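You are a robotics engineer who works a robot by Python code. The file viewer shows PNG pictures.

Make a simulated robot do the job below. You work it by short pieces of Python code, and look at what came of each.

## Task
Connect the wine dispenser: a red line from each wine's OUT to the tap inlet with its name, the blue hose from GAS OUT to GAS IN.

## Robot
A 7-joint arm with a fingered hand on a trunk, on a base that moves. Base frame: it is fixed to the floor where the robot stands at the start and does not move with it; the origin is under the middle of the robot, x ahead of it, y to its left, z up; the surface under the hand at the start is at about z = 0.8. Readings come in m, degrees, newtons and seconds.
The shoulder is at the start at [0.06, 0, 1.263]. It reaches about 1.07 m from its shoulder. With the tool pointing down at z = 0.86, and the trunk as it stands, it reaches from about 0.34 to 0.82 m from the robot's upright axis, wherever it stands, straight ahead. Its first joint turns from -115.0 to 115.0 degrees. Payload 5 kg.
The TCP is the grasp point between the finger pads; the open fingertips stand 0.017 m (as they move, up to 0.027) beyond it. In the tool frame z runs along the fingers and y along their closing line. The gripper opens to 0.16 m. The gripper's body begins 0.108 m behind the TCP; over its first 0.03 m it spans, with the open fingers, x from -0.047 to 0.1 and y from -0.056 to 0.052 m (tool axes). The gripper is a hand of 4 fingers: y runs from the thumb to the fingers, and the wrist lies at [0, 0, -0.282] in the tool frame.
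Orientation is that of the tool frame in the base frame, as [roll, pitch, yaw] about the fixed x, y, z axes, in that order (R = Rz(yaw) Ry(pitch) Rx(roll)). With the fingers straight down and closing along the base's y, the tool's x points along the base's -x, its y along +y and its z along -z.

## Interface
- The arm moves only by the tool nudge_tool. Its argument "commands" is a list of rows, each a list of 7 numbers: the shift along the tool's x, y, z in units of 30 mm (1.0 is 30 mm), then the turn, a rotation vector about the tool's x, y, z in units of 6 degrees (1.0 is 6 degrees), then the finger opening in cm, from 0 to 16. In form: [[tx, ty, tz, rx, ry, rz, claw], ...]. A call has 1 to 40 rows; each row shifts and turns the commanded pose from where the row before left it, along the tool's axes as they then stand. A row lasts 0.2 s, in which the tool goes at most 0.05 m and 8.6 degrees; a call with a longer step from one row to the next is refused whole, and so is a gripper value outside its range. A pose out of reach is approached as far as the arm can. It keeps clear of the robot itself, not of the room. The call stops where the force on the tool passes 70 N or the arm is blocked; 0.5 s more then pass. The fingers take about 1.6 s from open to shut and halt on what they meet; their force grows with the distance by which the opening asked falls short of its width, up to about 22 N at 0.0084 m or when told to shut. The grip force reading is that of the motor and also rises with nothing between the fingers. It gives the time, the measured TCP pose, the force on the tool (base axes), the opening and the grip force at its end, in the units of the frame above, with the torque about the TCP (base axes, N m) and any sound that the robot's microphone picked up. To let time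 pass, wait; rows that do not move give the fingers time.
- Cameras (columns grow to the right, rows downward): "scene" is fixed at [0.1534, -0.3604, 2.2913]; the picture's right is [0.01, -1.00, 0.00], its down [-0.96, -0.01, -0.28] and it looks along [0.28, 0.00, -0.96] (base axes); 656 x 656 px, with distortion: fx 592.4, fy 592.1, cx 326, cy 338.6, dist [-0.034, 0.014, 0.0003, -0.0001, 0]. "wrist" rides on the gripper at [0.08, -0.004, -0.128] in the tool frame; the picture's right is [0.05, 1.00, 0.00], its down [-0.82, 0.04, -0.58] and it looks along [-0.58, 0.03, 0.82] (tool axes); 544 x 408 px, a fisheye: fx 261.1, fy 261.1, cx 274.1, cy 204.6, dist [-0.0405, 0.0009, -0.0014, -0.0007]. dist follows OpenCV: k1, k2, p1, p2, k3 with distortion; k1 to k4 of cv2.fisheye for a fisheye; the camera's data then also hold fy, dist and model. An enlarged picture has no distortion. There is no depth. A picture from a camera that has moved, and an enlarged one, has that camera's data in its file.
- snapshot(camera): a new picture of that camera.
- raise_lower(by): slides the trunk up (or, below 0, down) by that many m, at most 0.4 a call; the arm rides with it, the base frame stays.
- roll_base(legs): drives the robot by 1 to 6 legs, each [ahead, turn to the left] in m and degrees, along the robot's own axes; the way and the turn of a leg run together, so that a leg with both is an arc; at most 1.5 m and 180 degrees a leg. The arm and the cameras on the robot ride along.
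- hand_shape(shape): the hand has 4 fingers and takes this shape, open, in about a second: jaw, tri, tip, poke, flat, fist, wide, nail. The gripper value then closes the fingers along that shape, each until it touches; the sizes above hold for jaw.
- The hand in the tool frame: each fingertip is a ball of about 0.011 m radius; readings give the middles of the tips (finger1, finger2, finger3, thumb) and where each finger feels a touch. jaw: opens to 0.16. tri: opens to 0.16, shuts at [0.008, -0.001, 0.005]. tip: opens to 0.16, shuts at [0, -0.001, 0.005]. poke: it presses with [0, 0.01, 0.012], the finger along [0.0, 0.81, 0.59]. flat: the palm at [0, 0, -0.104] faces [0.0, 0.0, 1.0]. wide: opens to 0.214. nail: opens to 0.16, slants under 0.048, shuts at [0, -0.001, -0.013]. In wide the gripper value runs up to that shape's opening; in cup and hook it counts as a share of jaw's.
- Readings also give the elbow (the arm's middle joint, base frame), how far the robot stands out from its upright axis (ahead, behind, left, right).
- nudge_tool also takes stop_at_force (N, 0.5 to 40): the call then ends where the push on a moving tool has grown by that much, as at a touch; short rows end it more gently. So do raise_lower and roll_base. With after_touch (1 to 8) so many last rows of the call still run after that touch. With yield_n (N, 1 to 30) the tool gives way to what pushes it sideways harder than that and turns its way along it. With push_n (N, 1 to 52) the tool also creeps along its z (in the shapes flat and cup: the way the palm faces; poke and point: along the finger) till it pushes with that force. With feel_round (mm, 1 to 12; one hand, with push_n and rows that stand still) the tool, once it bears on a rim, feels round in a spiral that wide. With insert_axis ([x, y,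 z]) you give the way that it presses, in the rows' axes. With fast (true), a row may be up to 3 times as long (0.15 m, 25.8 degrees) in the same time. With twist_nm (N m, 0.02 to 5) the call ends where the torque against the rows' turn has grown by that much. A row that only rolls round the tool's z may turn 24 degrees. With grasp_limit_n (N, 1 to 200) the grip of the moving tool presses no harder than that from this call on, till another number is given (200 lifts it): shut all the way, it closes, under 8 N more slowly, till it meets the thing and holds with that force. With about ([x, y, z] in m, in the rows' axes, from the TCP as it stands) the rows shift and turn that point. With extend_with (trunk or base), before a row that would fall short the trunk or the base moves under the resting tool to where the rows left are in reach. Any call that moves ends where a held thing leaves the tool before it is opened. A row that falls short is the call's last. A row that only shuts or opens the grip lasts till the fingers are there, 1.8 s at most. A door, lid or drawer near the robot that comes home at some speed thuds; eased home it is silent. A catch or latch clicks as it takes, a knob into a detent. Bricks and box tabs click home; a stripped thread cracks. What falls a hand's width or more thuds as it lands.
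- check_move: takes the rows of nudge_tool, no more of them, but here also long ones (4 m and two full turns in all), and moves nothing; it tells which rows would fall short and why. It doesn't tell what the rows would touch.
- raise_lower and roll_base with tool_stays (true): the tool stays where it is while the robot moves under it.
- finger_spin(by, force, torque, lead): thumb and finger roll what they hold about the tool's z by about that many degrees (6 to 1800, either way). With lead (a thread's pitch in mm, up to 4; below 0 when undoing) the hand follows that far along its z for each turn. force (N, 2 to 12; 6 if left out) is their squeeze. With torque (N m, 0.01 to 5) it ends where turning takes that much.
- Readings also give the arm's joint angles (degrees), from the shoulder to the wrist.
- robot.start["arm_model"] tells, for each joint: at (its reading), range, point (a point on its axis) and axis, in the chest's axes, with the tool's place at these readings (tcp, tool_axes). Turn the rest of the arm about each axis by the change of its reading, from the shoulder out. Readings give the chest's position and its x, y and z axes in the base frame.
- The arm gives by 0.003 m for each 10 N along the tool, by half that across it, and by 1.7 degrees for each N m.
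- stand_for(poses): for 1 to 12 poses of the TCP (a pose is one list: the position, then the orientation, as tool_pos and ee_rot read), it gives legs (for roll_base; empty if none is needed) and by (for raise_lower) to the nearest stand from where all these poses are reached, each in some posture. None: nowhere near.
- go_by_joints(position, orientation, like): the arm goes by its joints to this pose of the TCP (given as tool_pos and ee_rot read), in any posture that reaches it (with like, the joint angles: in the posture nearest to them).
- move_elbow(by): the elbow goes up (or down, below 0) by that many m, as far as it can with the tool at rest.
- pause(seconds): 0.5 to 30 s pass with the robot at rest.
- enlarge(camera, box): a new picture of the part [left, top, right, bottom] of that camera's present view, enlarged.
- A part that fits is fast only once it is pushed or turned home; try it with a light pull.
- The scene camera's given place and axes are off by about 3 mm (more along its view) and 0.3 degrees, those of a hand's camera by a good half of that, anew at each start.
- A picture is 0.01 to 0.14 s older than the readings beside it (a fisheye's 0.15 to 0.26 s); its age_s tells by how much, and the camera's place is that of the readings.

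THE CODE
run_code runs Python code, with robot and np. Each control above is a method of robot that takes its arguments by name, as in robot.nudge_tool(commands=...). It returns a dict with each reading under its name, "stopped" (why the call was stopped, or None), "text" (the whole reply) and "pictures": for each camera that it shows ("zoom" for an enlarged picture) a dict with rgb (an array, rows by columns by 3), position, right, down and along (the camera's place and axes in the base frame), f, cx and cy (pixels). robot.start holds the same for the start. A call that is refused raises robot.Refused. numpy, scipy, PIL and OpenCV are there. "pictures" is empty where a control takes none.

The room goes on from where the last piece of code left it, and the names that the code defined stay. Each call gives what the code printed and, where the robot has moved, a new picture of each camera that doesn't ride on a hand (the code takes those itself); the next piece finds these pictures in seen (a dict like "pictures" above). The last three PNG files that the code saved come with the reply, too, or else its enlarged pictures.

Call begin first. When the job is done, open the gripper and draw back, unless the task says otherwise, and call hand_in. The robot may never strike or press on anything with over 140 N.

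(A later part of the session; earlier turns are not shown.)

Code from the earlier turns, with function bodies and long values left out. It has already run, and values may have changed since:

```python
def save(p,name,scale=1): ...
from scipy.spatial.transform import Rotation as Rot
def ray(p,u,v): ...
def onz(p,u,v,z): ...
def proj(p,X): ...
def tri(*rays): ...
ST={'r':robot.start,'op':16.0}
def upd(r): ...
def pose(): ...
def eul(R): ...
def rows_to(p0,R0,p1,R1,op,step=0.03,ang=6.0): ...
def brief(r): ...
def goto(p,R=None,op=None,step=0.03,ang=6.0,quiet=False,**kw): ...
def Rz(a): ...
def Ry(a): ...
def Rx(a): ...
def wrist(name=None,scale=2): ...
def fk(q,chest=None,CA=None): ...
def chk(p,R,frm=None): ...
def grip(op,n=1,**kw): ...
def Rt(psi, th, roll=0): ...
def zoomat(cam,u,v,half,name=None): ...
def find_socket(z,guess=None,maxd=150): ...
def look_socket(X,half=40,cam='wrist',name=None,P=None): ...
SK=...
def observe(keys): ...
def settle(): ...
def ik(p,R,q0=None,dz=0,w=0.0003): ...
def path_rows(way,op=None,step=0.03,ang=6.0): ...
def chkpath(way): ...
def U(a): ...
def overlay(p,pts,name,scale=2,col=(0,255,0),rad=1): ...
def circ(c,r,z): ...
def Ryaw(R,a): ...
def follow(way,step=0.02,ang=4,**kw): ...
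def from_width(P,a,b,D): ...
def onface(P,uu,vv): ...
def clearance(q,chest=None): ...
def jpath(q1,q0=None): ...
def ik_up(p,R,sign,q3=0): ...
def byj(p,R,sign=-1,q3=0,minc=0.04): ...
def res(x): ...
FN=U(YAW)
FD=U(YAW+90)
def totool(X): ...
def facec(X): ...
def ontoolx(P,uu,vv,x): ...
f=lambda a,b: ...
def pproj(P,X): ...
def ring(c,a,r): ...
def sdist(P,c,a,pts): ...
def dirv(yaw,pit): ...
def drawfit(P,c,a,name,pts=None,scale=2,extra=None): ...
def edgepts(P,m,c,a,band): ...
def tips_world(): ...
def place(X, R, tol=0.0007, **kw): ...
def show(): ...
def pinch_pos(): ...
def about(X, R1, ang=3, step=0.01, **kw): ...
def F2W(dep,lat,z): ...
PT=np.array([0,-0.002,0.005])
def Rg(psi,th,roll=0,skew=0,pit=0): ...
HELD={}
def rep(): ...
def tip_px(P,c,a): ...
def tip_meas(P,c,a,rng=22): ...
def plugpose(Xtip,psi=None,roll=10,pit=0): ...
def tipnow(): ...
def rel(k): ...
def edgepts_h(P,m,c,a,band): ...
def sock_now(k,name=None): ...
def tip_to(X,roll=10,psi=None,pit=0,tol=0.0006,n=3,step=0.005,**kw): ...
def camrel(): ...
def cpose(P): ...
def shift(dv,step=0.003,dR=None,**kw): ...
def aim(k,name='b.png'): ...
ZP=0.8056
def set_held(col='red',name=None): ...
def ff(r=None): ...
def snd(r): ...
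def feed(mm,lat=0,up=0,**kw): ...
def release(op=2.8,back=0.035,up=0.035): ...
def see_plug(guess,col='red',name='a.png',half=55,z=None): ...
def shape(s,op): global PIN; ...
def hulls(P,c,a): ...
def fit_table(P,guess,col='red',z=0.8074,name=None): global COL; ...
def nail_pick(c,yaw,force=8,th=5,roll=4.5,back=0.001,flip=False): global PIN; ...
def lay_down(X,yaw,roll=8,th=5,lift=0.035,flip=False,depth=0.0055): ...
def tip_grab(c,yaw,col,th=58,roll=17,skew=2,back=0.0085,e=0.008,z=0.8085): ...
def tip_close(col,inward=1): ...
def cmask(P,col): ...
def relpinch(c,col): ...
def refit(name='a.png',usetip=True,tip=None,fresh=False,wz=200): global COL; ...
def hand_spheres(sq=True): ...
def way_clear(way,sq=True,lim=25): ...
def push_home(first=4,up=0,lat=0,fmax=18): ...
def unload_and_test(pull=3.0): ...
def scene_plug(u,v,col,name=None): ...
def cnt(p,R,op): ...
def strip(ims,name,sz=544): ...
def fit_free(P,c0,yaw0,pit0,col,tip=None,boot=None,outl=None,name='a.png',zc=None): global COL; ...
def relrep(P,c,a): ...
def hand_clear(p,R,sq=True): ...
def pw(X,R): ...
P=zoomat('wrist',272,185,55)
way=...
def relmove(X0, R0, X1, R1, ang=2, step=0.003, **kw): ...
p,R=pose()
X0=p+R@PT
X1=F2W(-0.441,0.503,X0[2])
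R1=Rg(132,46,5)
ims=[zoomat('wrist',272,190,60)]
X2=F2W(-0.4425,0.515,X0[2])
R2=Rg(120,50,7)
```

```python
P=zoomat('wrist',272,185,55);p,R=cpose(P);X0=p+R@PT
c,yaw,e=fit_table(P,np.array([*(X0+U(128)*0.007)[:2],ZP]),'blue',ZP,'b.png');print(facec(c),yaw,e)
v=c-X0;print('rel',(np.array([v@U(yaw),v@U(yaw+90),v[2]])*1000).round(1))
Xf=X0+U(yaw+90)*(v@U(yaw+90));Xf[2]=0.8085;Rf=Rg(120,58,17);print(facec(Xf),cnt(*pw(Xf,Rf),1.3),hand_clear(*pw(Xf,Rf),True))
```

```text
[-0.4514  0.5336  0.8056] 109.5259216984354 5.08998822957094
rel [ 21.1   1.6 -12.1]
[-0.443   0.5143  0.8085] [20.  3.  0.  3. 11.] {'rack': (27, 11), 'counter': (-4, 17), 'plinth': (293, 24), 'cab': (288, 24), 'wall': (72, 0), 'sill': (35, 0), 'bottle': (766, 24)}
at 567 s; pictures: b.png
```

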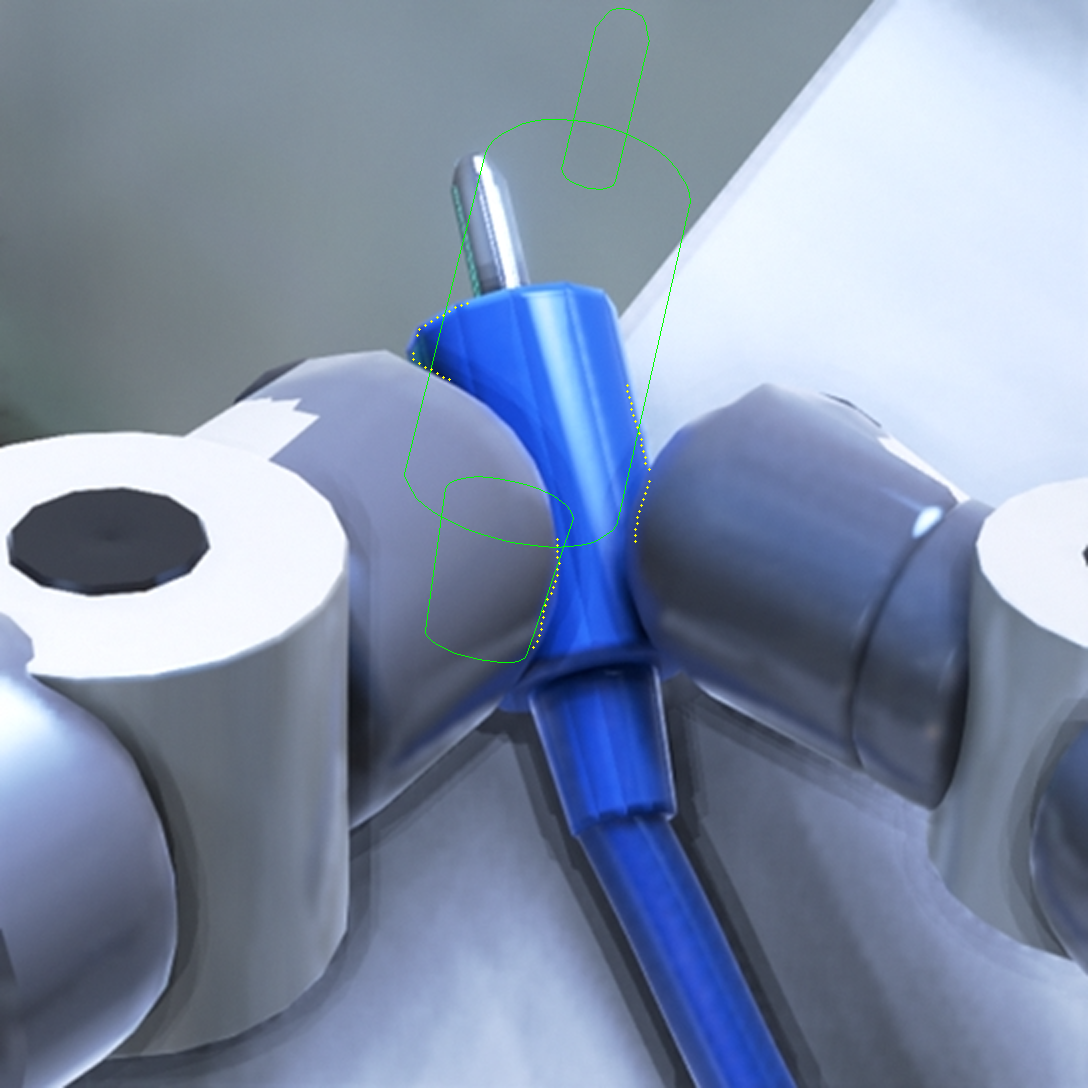

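```python
outl=[(410,350),(420,328),(470,302),(530,286),(575,284),(608,296),(622,340),(640,420),(502,708),(538,730),(570,825),(677,805),(664,690)]
c,a=fit_free(P,np.array([*(X0+U(128)*0.007)[:2],ZP]),130,0,'blue',tip=(478,163),boot=(624,822),outl=outl)
relrep(P,c,a);v=c-X0;yaw=np.degrees(np.arctan2(a[1],a[0]));print('rel',(np.array([v@U(yaw),v@U(yaw+90),v[2]])*1000).round(1))
```

```text
centre [-0.4441  0.5238  0.8059] yaw 134.0 pitch -1.1 res 2.9 rear [-0.4344  0.5151  0.8062]
theta 49.3 skew 14.1
finger axial -10.8 radial 16.7 off -12.1
thumb axial -5.9 radial 20.9 off -13.3
rel [  7.8  -4.9 -11.8]
at 567 s; pictures: a.png
```

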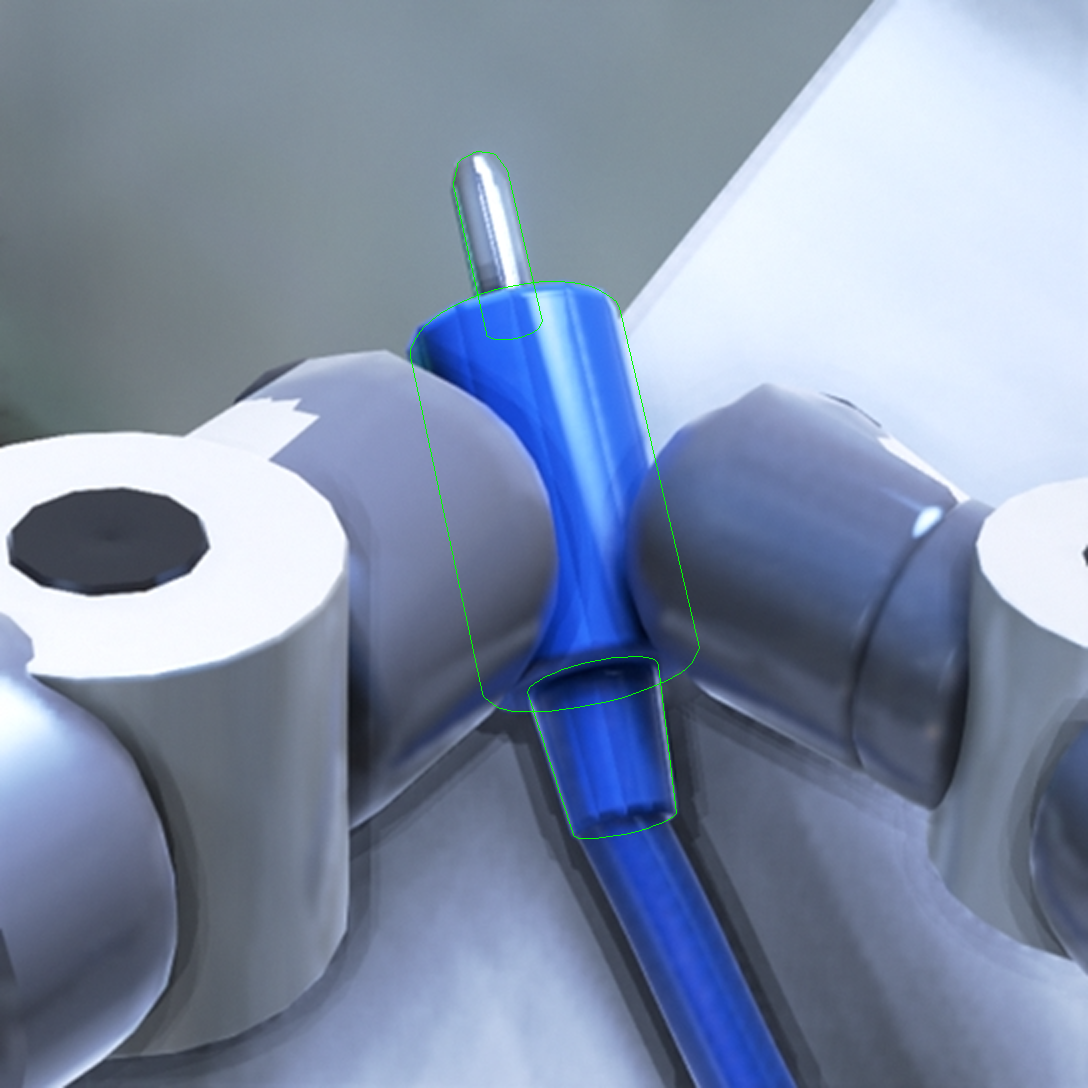

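```python
p,R=pose();X0=p+R@PT
X1=X0-FN*0.0035+FD*0.001;R1=Rg(128,52,9)
relmove(X0,R,X1,R1,grasp_limit_n=1);ims=[zoomat('wrist',272,190,60)]
X2=X1-[0,0,0.002];R2=Rg(129,56,14);print(cnt(*pw(X2,R2),0.6))
relmove(X1,R1,X2,R2);ims.append(zoomat('wrist',272,190,60));strip(ims,'a.png')
```

```text
pinch [-0.4457  0.5178  0.8159] None
  tips [[0.3763, 0.32, 0.8669], [0.301, 0.2552, 0.8174], [0.4015, 0.2944, 0.8178], [0.2799, 0.2351, 0.815]] 
  touch [None, [-0.0038, 0.0073, 0.0091], None, [-0.0044, -0.006, 0.0103]] F [1.32, -0.75, 5.64] T [0.03, -0.01, -0.02] op 0.003 gf 1.2
[22.  8.  2.  5. 18.]
pinch [-0.4454  0.5172  0.815 ] None
  tips [[0.3735, 0.314, 0.8776], [0.3009, 0.2546, 0.818], [0.4003, 0.2962, 0.8252], [0.2804, 0.2344, 0.8129]] 
  touch [None, [-0.0041, 0.0071, 0.0081], None, [-0.0037, -0.0063, 0.0094]] F [-0.51, -2.57, 9.34] T [0.03, 0.02, -0.01] op 0.0035 gf 0.8
at 571 s; pictures: scene, a.png
```

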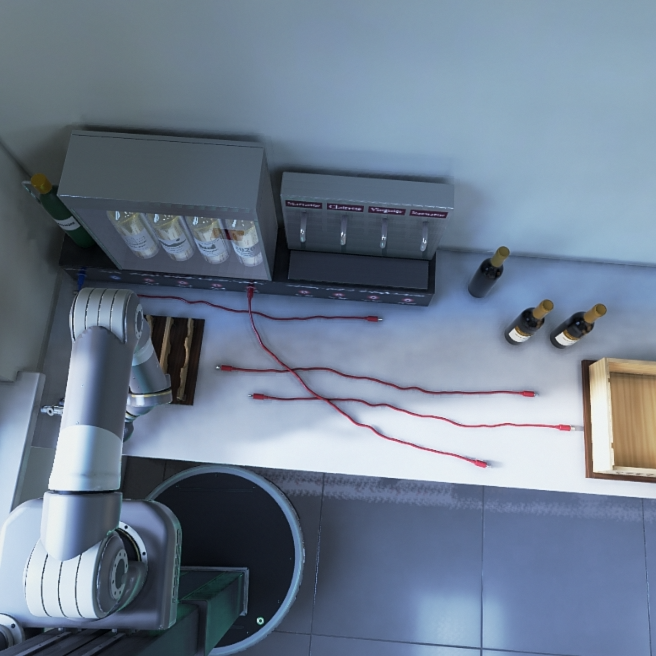

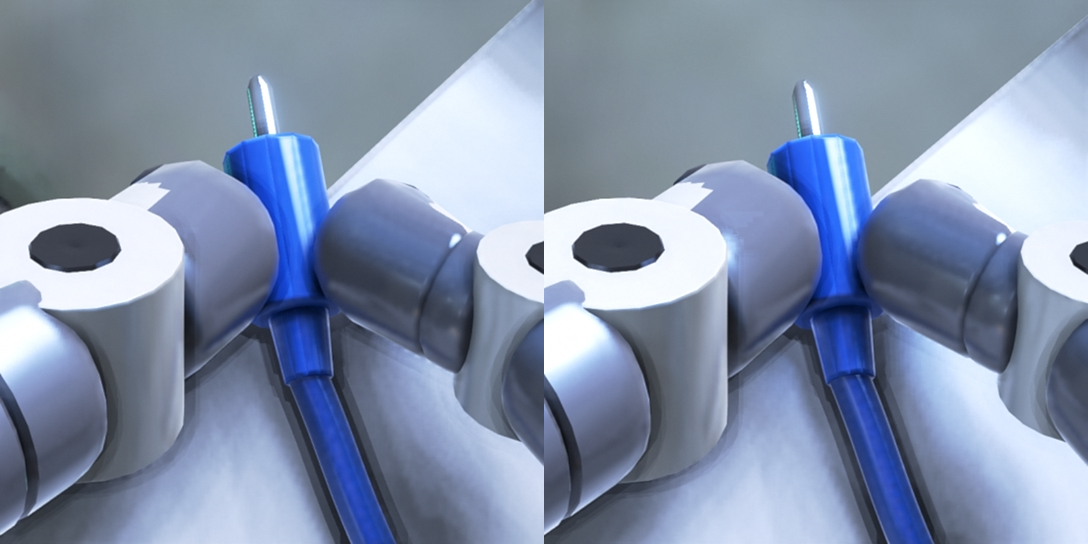

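```python
ims=[]
grip(0.75,3);p,R=pose();print(facec(p+R@PT));show();ims.append(zoomat('wrist',272,190,60))
strip(ims,'a.png',1088)
```

```text
t=572.8 pos=[0.293, 0.2403, 0.8196] rot=[156.5, -53.5, 147.9] F=[0.3, 0.4, -0.5] op=0.0066 gf=0.0 stop=None [[0.0303, 0.1194, -0.0117], [-0.0003, 0.016, 0.0068], [-0.0298, 0.1132, -0.0048], [0.0005, -0.017, 0.0046]]
[-0.4456  0.5167  0.8164]
  tips [[0.3732, 0.3138, 0.8787], [0.3025, 0.2549, 0.8194], [0.3959, 0.296, 0.8251], [0.2779, 0.2335, 0.8135]] 
  touch None F [0.04, -0.07, 0.77] T [0.01, -0.03, 0.03] op 0.0066 gf 0.0
at 573 s; pictures: scene, a.png
```

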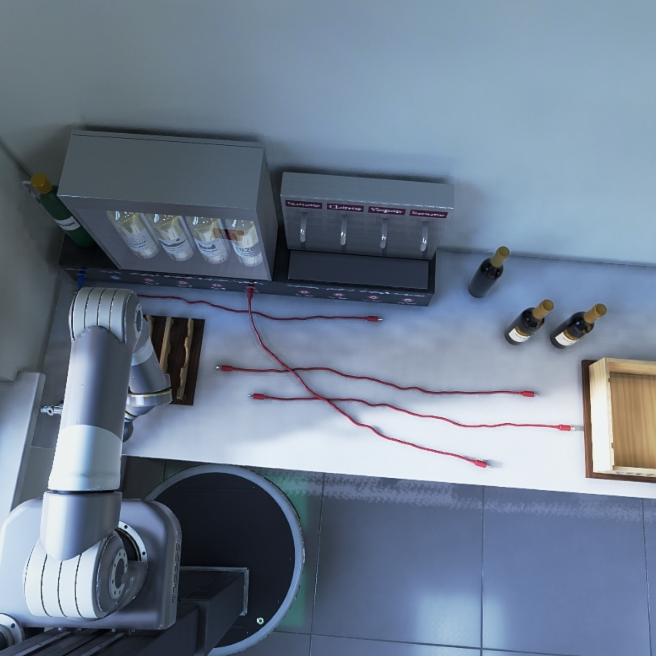

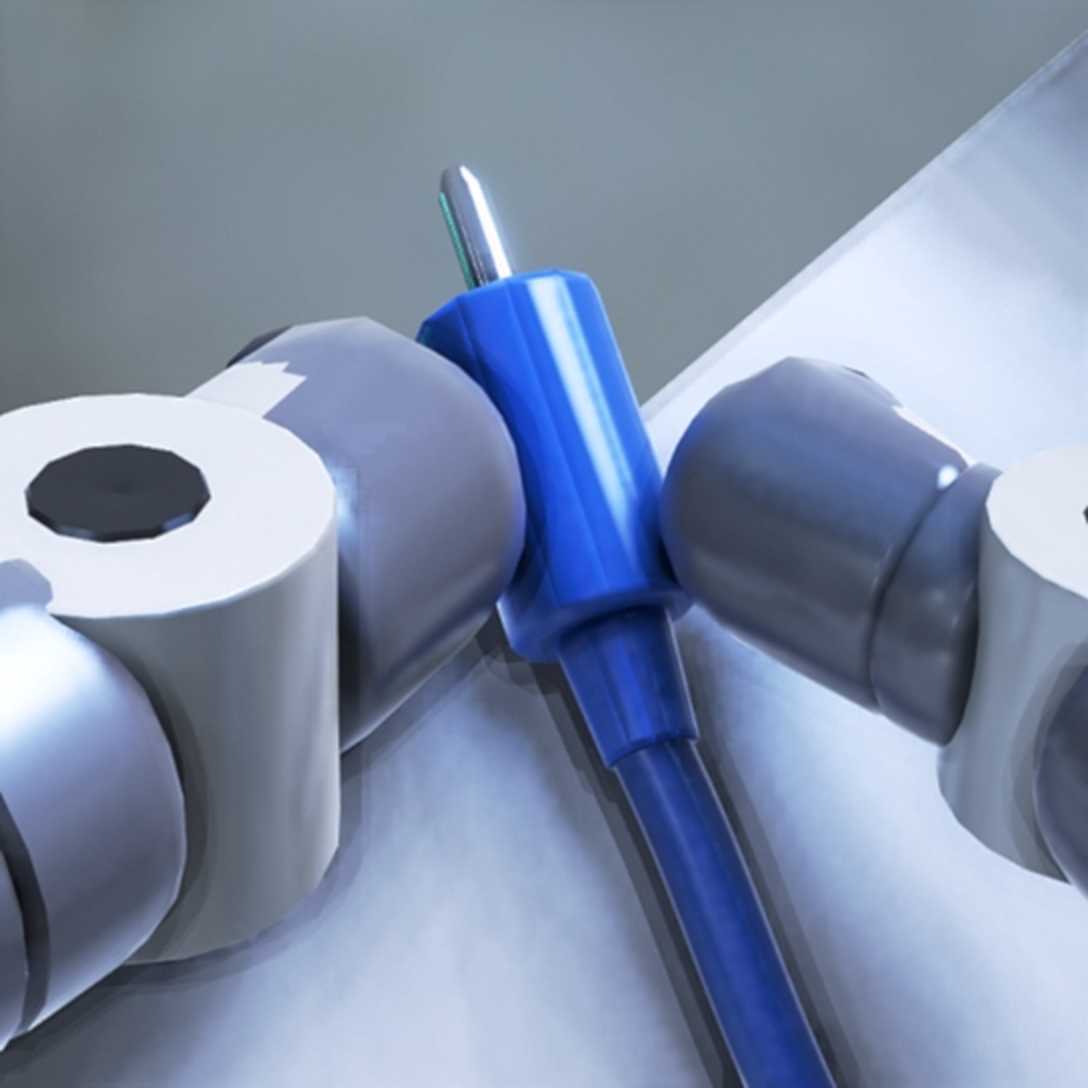

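```python
p,R=pose();X0=p+R@PT
X1=X0+U(146)*0.0015-[0,0,0.0035];R1=Rg(130,54,15);ST['op']=1.1
relmove(X0,R,X1,R1,step=0.0012);ims=[zoomat('wrist',272,190,60)]
X2=X1+U(146)*0.001-[0,0,0.0035];R2=Rg(131,54,16);ST['op']=1.5;print(cnt(*pw(X2,R2),1.5))
relmove(X1,R1,X2,R2,step=0.0012);P=zoomat('wrist',272,185,55);save(P,'b.png',2);strip(ims,'a.png')
```

```text
pinch [-0.4478  0.5204  0.8105] None
  tips [[0.3672, 0.3198, 0.8755], [0.3015, 0.2607, 0.8141], [0.3939, 0.3025, 0.8236], [0.2746, 0.235, 0.8057]] 
  touch [None, [-0.0033, 0.0094, 0.0068], None, [-0.0071, -0.0132, 0.0054]] F [-0.52, 0.04, 3.18] T [0.01, 0.0, -0.04] op 0.0112 gf 0.1
[21.  3.  3.  3. 12.]
pinch [-0.4488  0.5196  0.806 ] None
  tips [[0.3646, 0.3205, 0.8734], [0.3016, 0.2603, 0.8116], [0.3947, 0.304, 0.8235], [0.2726, 0.2326, 0.8006]] 
  touch [None, [-0.0059, 0.0166, 0.0184], None, [-0.0062, -0.0151, 0.0015]] F [-1.31, -0.05, 5.06] T [0.06, 0.03, -0.01] op 0.0166 gf 1.4
at 576 s; pictures: scene, b.png, a.png
```

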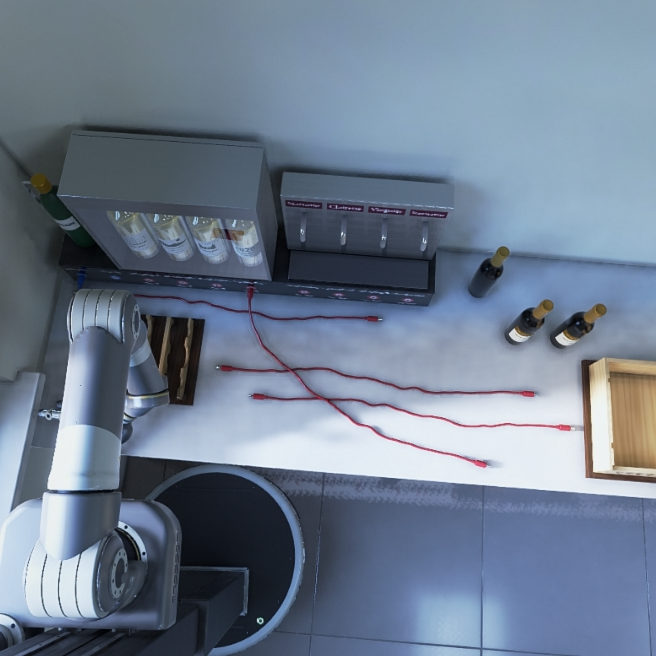

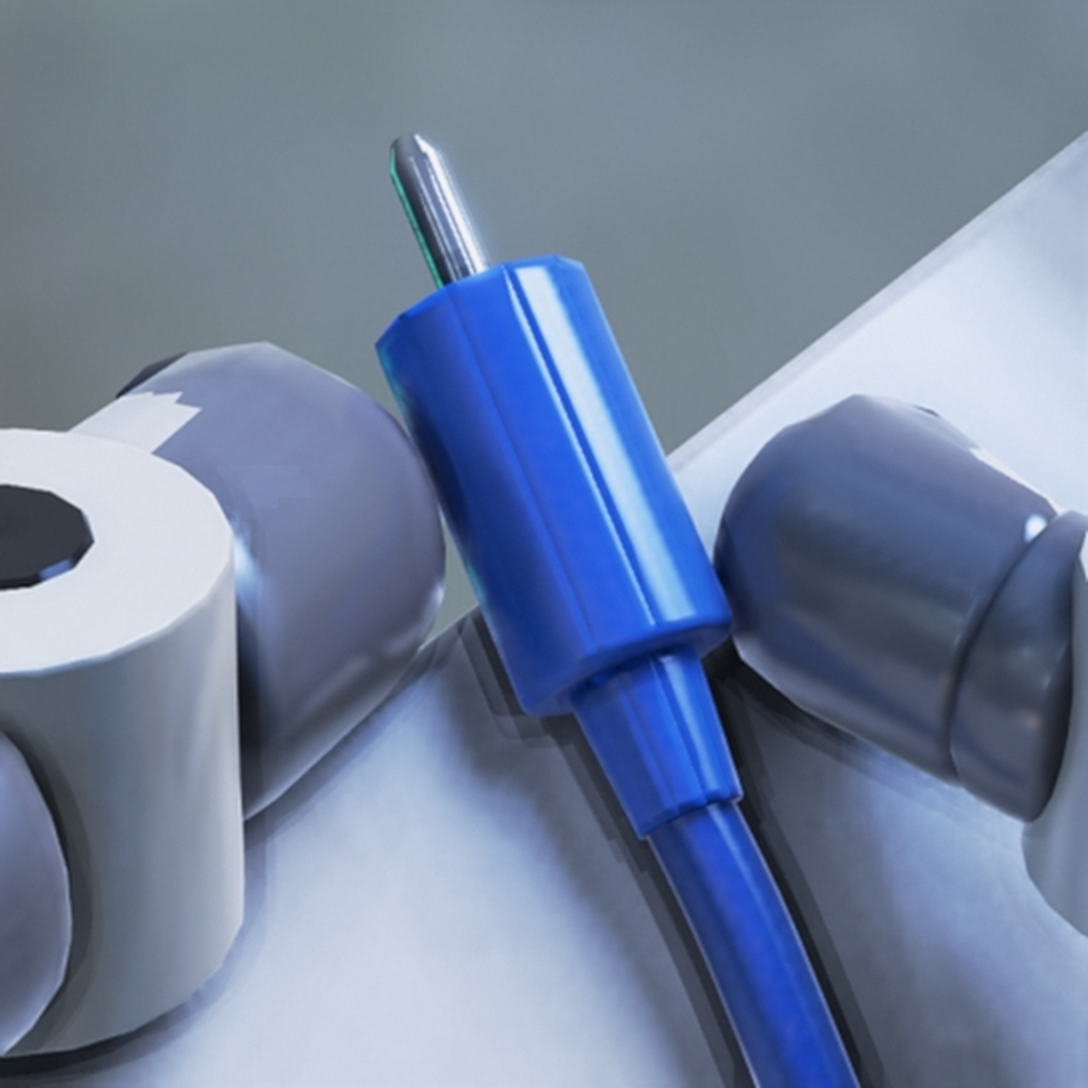

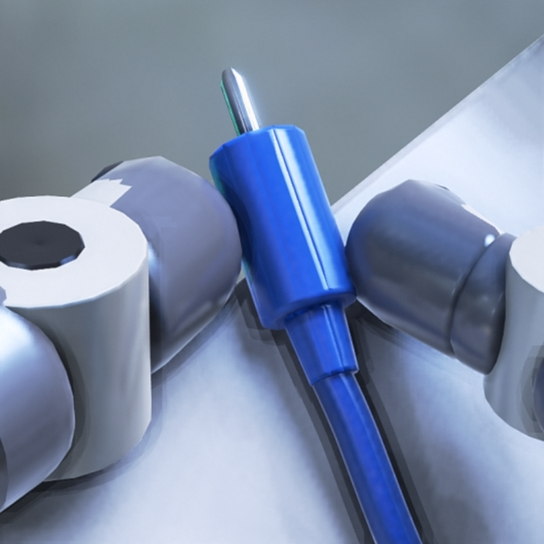

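```python
p,R=pose();X0=p+R@PT
X1=X0+[0,0,0.002];R1=Rg(136,56,16)
relmove(X0,R,X1,R1,step=0.0012)
ST['op']=0;upd(robot.nudge_tool(commands=[[0,0,0,0,0,0,0]]*3,grasp_limit_n=6));settle();show()
P=zoomat('wrist',272,185,55);save(P,'b.png',2)
```

```text
pinch [-0.4498  0.5202  0.8081] None
  tips [[0.359, 0.326, 0.8741], [0.2977, 0.2595, 0.8134], [0.3939, 0.3141, 0.8259], [0.2726, 0.2322, 0.8029]] 
  touch [None, [-0.0018, 0.0074, 0.003], None, [-0.0068, -0.0178, -0.002]] F [-2.73, -0.64, 1.32] T [-0.05, 0.01, -0.03] op 0.017 gf 0.7
  tips [[0.3371, 0.3209, 0.8602], [0.2999, 0.2598, 0.8137], [0.3733, 0.3088, 0.8127], [0.2759, 0.2333, 0.8037]] 
  touch [None, [-0.0018, 0.0072, 0.0032], None, [-0.0017, -0.0134, 0.004]] F [-2.46, -0.44, -0.37] T [-0.01, 0.05, -0.04] op 0.015 gf 5.7
at 579 s; pictures: scene, b.png
```

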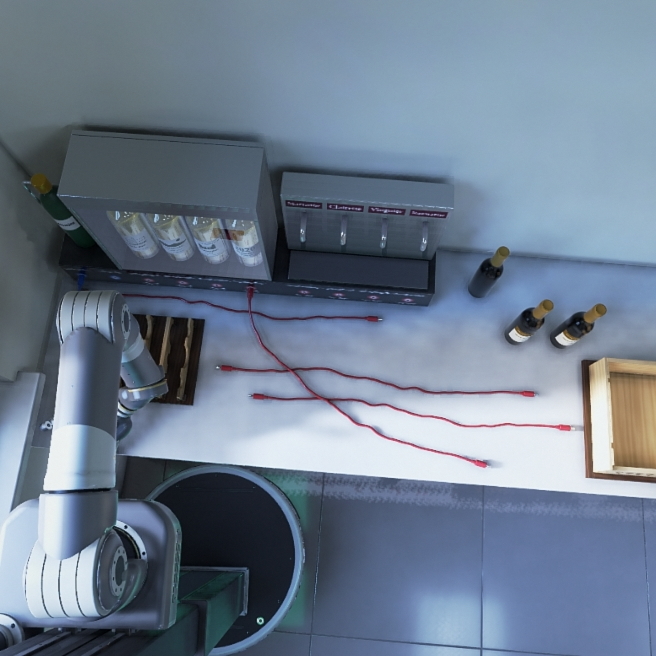

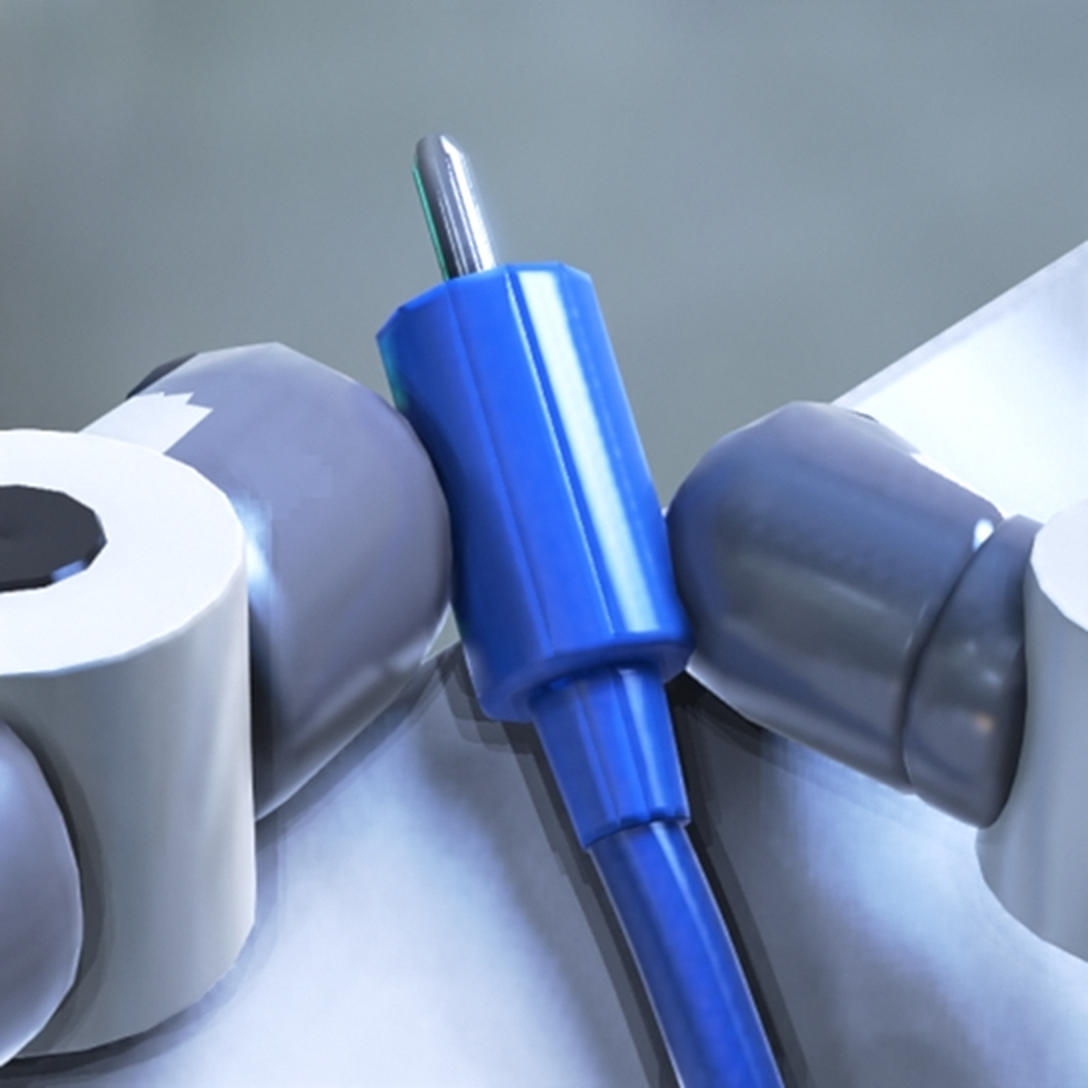

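```python
outl=[(378,336),(400,306),(445,281),(505,265),(560,264),(590,280),(620,360),(660,500),(693,645),(470,660),(484,712),(530,722),(555,785),(580,845),(689,812),(670,700)]
p,R=cpose(P)
c,a=fit_free(P,np.array([*(p+R@PT+U(148)*0.007)[:2],ZP]),148,0,'blue',tip=(438,146),boot=(634,830),outl=outl)
relrep(P,c,a)
HELD.update(c=R.T@(c-p),a=R.T@a,col='blue');HELD['c0']=HELD['c'].copy();HELD['a0']=HELD['a'].copy();rep()
shift([0,0,0.012]-FD*0.004,step=0.004);shift(FN*0.012+[0,0,0.006]-FD*0.006,step=0.004)
upd(robot.nudge_tool(commands=[[0,0,0,0,0,0,0]]*4,grasp_limit_n=200));show()
P=refit('c.png')
```

```text
centre [-0.4549  0.5227  0.8075] yaw 153.4 pitch -0.3 res 2.8 rear [-0.443   0.5177  0.8076]
theta 51.6 skew 17.1
finger axial -10.6 radial 15.4 off -2.0
thumb axial -0.9 radial 20.6 off -2.1
held c [ 2.1031 -1.8187 10.382 ] theta 51.6 skew 17.1 pinch depth mm 18.7 spare behind front mm 20.5
  tips [[0.349, 0.3086, 0.876], [0.3091, 0.2467, 0.8292], [0.3819, 0.2949, 0.8278], [0.2876, 0.222, 0.8204]] 
  touch [None, [0.0001, 0.0077, 0.004], None, [0.0012, -0.0093, 0.0051]] F [-0.28, -0.24, -0.03] T [-0.01, -0.01, -0.03] op 0.0115 gf 10.1
refit change [0.3 0.8 0.  3.4 4.8 3.4]
held c [ 2.6804 -0.84   10.7127] theta 48.2 skew 12.3 pinch depth mm 18.3 spare behind front mm 11.8
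at 583 s; pictures: scene, a.png, c.png
```

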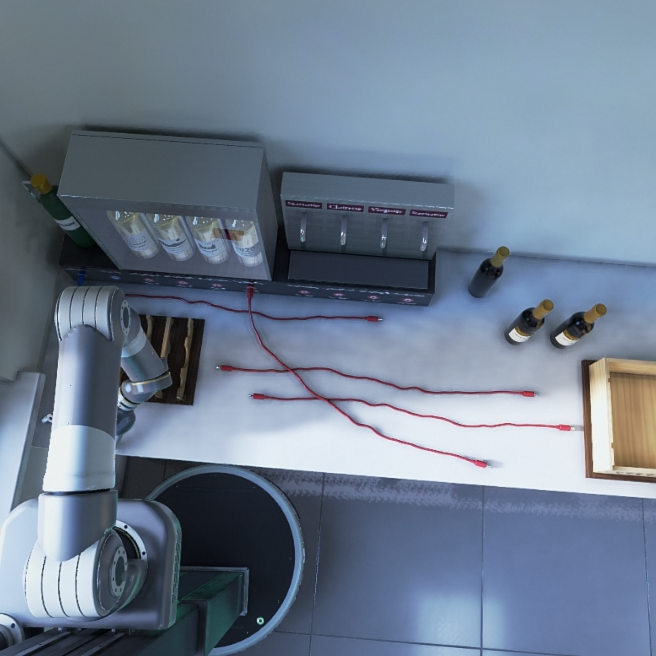

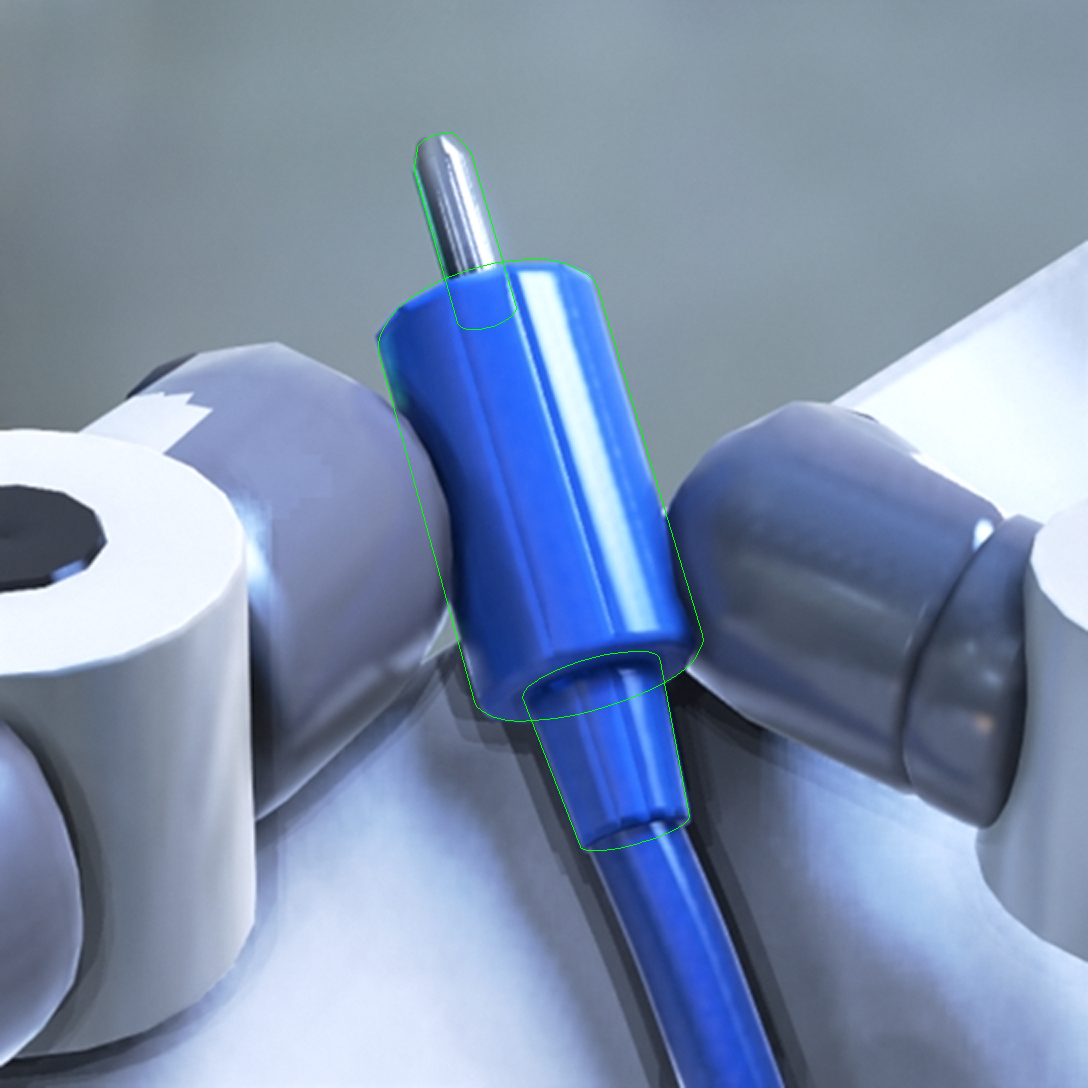

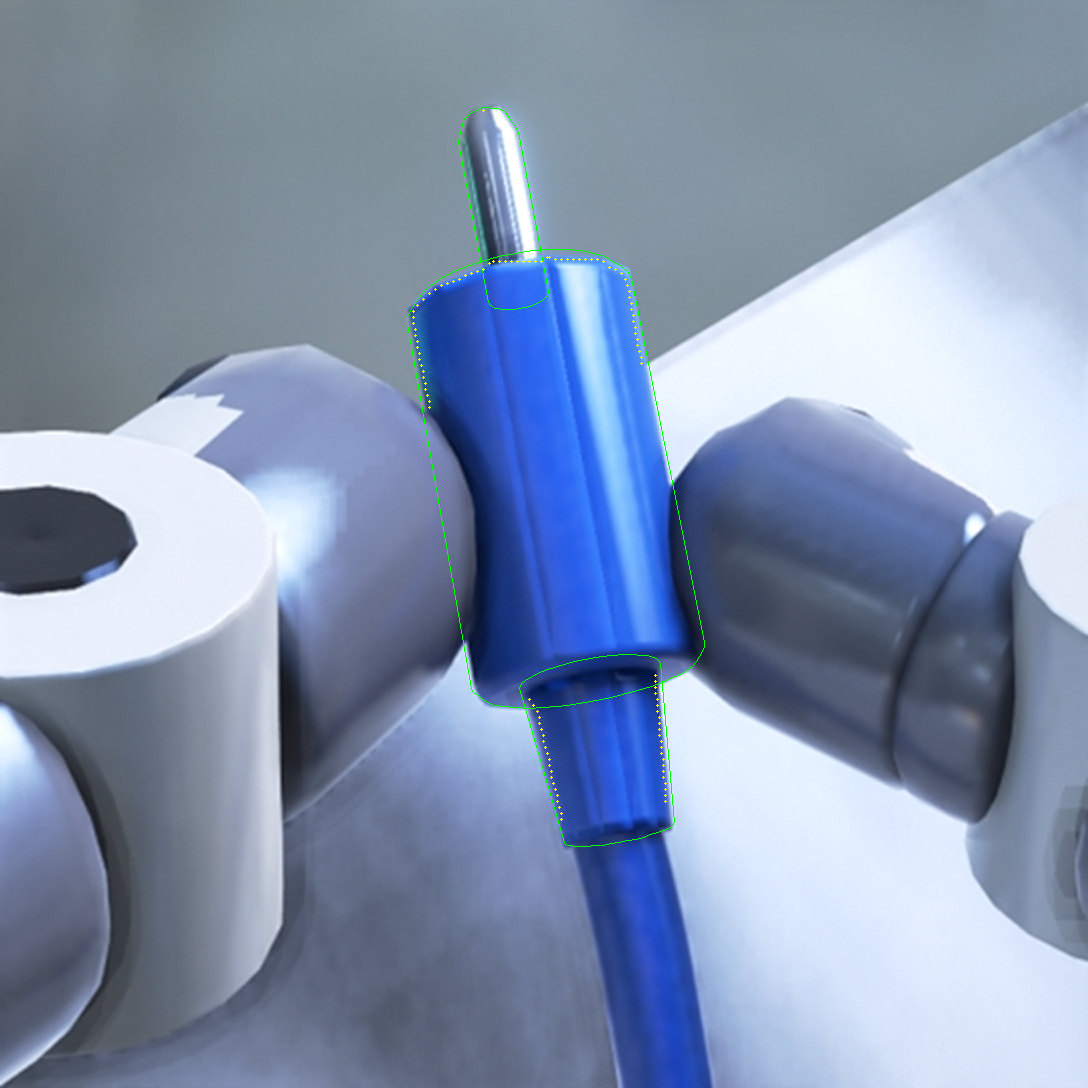

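```python
settle();show();P=refit('c.png')
pf,Rf=plugpose(SK['gi']-FN*0.006,roll=15)
print(hand_clear(pf,Rf),eul(Rf));print(ik_up(pf,Rf,-1),ik_up(pf,Rf,1),ST['r']['joint angles'])
way=[pw(F2W(-0.39,0.47,0.90),Rt(136,40,10)),pw(F2W(-0.32,0.45,0.94),Rt(170,10,0)),pw(F2W(-0.27,0.45,0.94),Rt(220,5,0)),pw(F2W(-0.24,0.45,0.94),Rt(270,5,0)),pw(F2W(-0.21,0.46,0.94),Rt(320,15,0)),pw(F2W(-0.16,0.48,0.92),Rt(345,35,10)),plugpose(SK['gi']-FN*0.05+[0,0,0.03],roll=15),(pf,Rf)]
print(way_clear(way));print(chkpath(way))
q=np.array(ST['r']['joint angles']);p0,R0=pose()
for p1,R1 in way:
    rv=Rot.from_matrix(R0.T@R1).as_rotvec()
    for t in np.linspace(0.2,1,5):
        q,e,el=ik(p0+(p1-p0)*t,R0@Rot.from_rotvec(rv*t).as_matrix(),q)
    print(q,e,el[0]);p0,R0=p1,R1
```

```text
tips [[0.3461, 0.3076, 0.8745], [0.3091, 0.2467, 0.8292], [0.3802, 0.2937, 0.8275], [0.2876, 0.222, 0.8204]] 
  touch [None, [-0.0018, 0.007, 0.0033], None, [0.0014, -0.0098, 0.0054]] F [-0.19, -0.27, 0.08] T [0.0, -0.03, -0.04] op 0.0115 gf 9.4
refit change [-0.   0.   0.  -0.2  0.   3.4]
held c [ 2.6649 -0.8355 10.7193] theta 48.4 skew 12.3 pinch depth mm 18.3 spare behind front mm 9.9
{'rack': (-10, 7), 'counter': (22, 17), 'plinth': (22, 17), 'cab': (29, 0), 'wall': (8, 24), 'sill': (67, 23), 'bottle': (837, 0)} [157.15235256595918, -49.356417913886936, 1.234713161574592]
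(array([-35.,  82.,   0.,  82.,  90., -56.,  68.]), 0.0) (array([ -35.,   82.,   -0.,   82., -120.,   56., -142.]), 0.0) [-2.5, 83.2, 2.9, 103.5, -103.1, -60.4, 82.1]
{'rack': (-10, 7), 'counter': (7, 17), 'plinth': (22, 17), 'wall': (8, 24), 'sill': (24, 0)}
27 rows: would fall short: row 27 (row 27: the arm would meet the robot's body; short by 0.026 m and 0.0 degrees; another posture of the arm reaches the last pose; with extend_with the robot looks for a place from which the rows are in reach)
[  -8.1   62.7   -2.3  118.8 -102.   -49.1   84.3] 0.0 [0.418 0.049 1.51 ]
[ -39.5   49.9  -19.   120.5 -124.   -32.4   88.6] 0.0 [0.315 0.193 1.588]
[ -38.    50.   -16.1  116.4 -143.   -26.1   54.7] 0.0 [0.319 0.188 1.587]
[ -32.9   49.7  -10.3  114.4 -164.   -21.8   21.5] 0.0 [0.333 0.167 1.588]
[ -47.3   52.5  -21.2  115.7 -164.   -11.4  -25.4] 0.0 [0.294 0.232 1.574]
[ -71.8   70.5  -38.7  112.2 -164.     0.4  -36.7] 0.0 [0.201 0.348 1.468]
[ -82.9   99.6  -52.9   93.  -152.7   -9.3  -21.1] 0.0 [0.138 0.37  1.28 ]
[ -76.6  104.9  -55.3   82.5 -152.1  -12.3  -19.5] 0.0 [0.177 0.35  1.247]
at 583 s; pictures: scene, c.png
```

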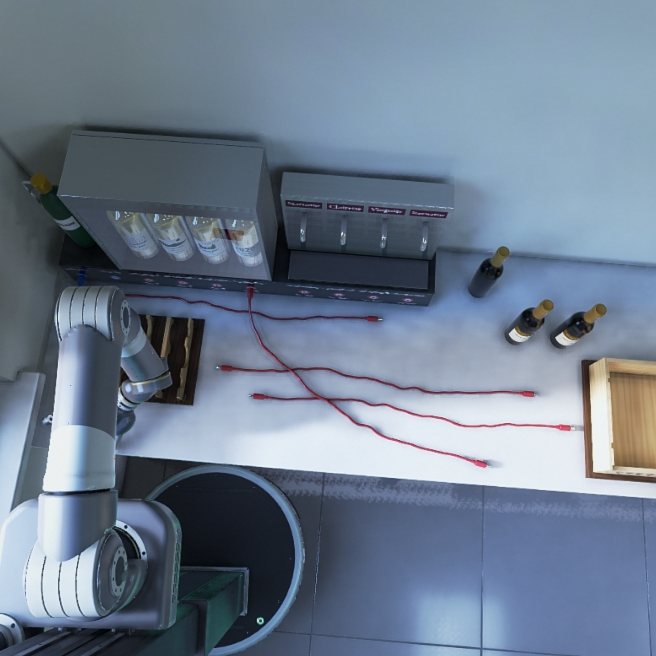

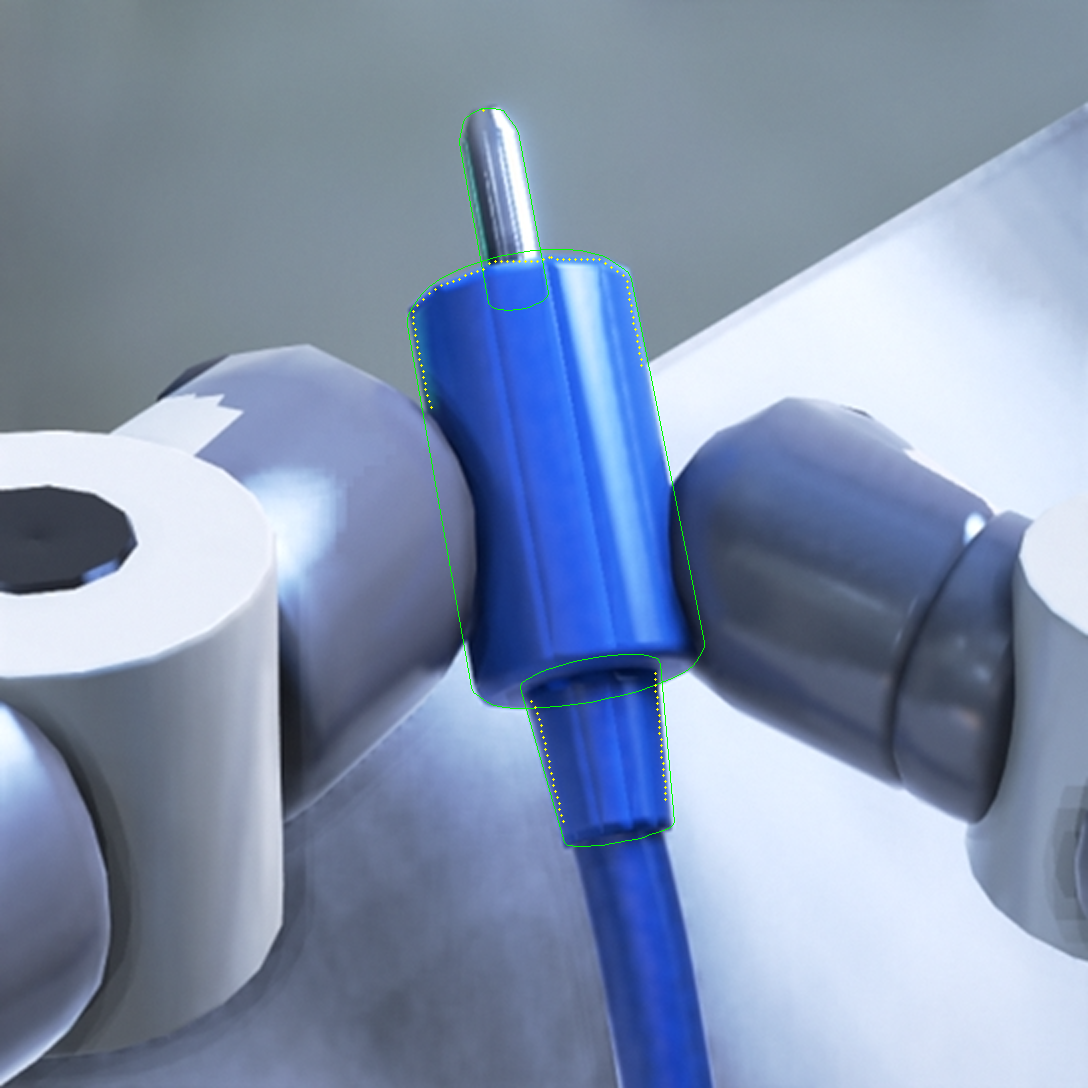

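```python
for lim in (13,17,200):
    r=upd(robot.nudge_tool(commands=[[0,0,0,0,0,0,0]]*4,grasp_limit_n=lim));show()
print(r['text'])
P=refit('c.png')
```

```text
tips [[0.3461, 0.3076, 0.8745], [0.3091, 0.2467, 0.8292], [0.3802, 0.2937, 0.8275], [0.2876, 0.222, 0.8204]] 
  touch [None, [-0.0005, 0.007, 0.0045], None, [0.0013, -0.009, 0.0053]] F [-0.19, -0.27, -0.34] T [0.01, 0.0, 0.03] op 0.0118 gf 5.5
  tips [[0.3461, 0.3076, 0.8745], [0.3091, 0.2467, 0.8292], [0.3802, 0.2937, 0.8275], [0.2876, 0.222, 0.8204]] 
  touch [None, [-0.0007, 0.0068, 0.0044], None, [0.0008, -0.008, 0.0064]] F [-0.26, -0.01, -0.29] T [-0.01, 0.03, 0.02] op 0.0123 gf 7.6
  tips [[0.3461, 0.3076, 0.8745], [0.3091, 0.2467, 0.8292], [0.3802, 0.2937, 0.8275], [0.2876, 0.222, 0.8204]] 
  touch [None, [-0.0008, 0.0066, 0.0037], None, [0.0007, -0.009, 0.0057]] F [0.0, -0.31, -0.36] T [-0.01, 0.02, 0.0] op 0.0122 gf 9.6
time_s: 586.0
tool_pos: [0.3024, 0.2321, 0.8279]
ee_rot: [153.2, -53.0, 157.9]
ft_force: [-0.5, 0.4, 0.0]
mean force: [0.0, -0.31, -0.36]
wrist_torque: [-0.01, 0.02, 0.0]
opening: 0.0122
gripper_force: 9.6
shape: tip
fingertips: [[0.03, 0.0941, 0.0053], [0.0006, 0.0149, 0.006], [-0.0297, 0.0946, 0.0043], [0.0, -0.0189, 0.0044]]
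touch: [-, [-0.0008, 0.0066, 0.0037], -, [0.0007, -0.009, 0.0057]]
joint angles: [-2.5, 83.2, 2.9, 103.5, -103.1, -60.4, 82.1]
elbow: [0.4467, 0.0189, 1.3741]
joints allow a turn about the tool's z of: [90.0, -280.0]
trunk travel left (down, up): [-0.978, 0.012]
robot x, y, heading: [0.0021, 0.0001, 0.2]
stands out: [0.526, 0.302, 0.345, 0.345]
chest position: [-0.0002, -0.0005, 1.3677]
chest axes: [[1.0, 0.0, -0.0001], [0.0, 1.0, -0.0001], [0.0001, 0.0001, 1.0]]
refit change [-0.1 -0.   0.   0.3  0.4  3.4]
held c [ 2.641  -0.7904 10.6574] theta 48.1 skew 11.8 pinch depth mm 18.3 spare behind front mm 9.0
at 586 s; pictures: scene, c.png
```

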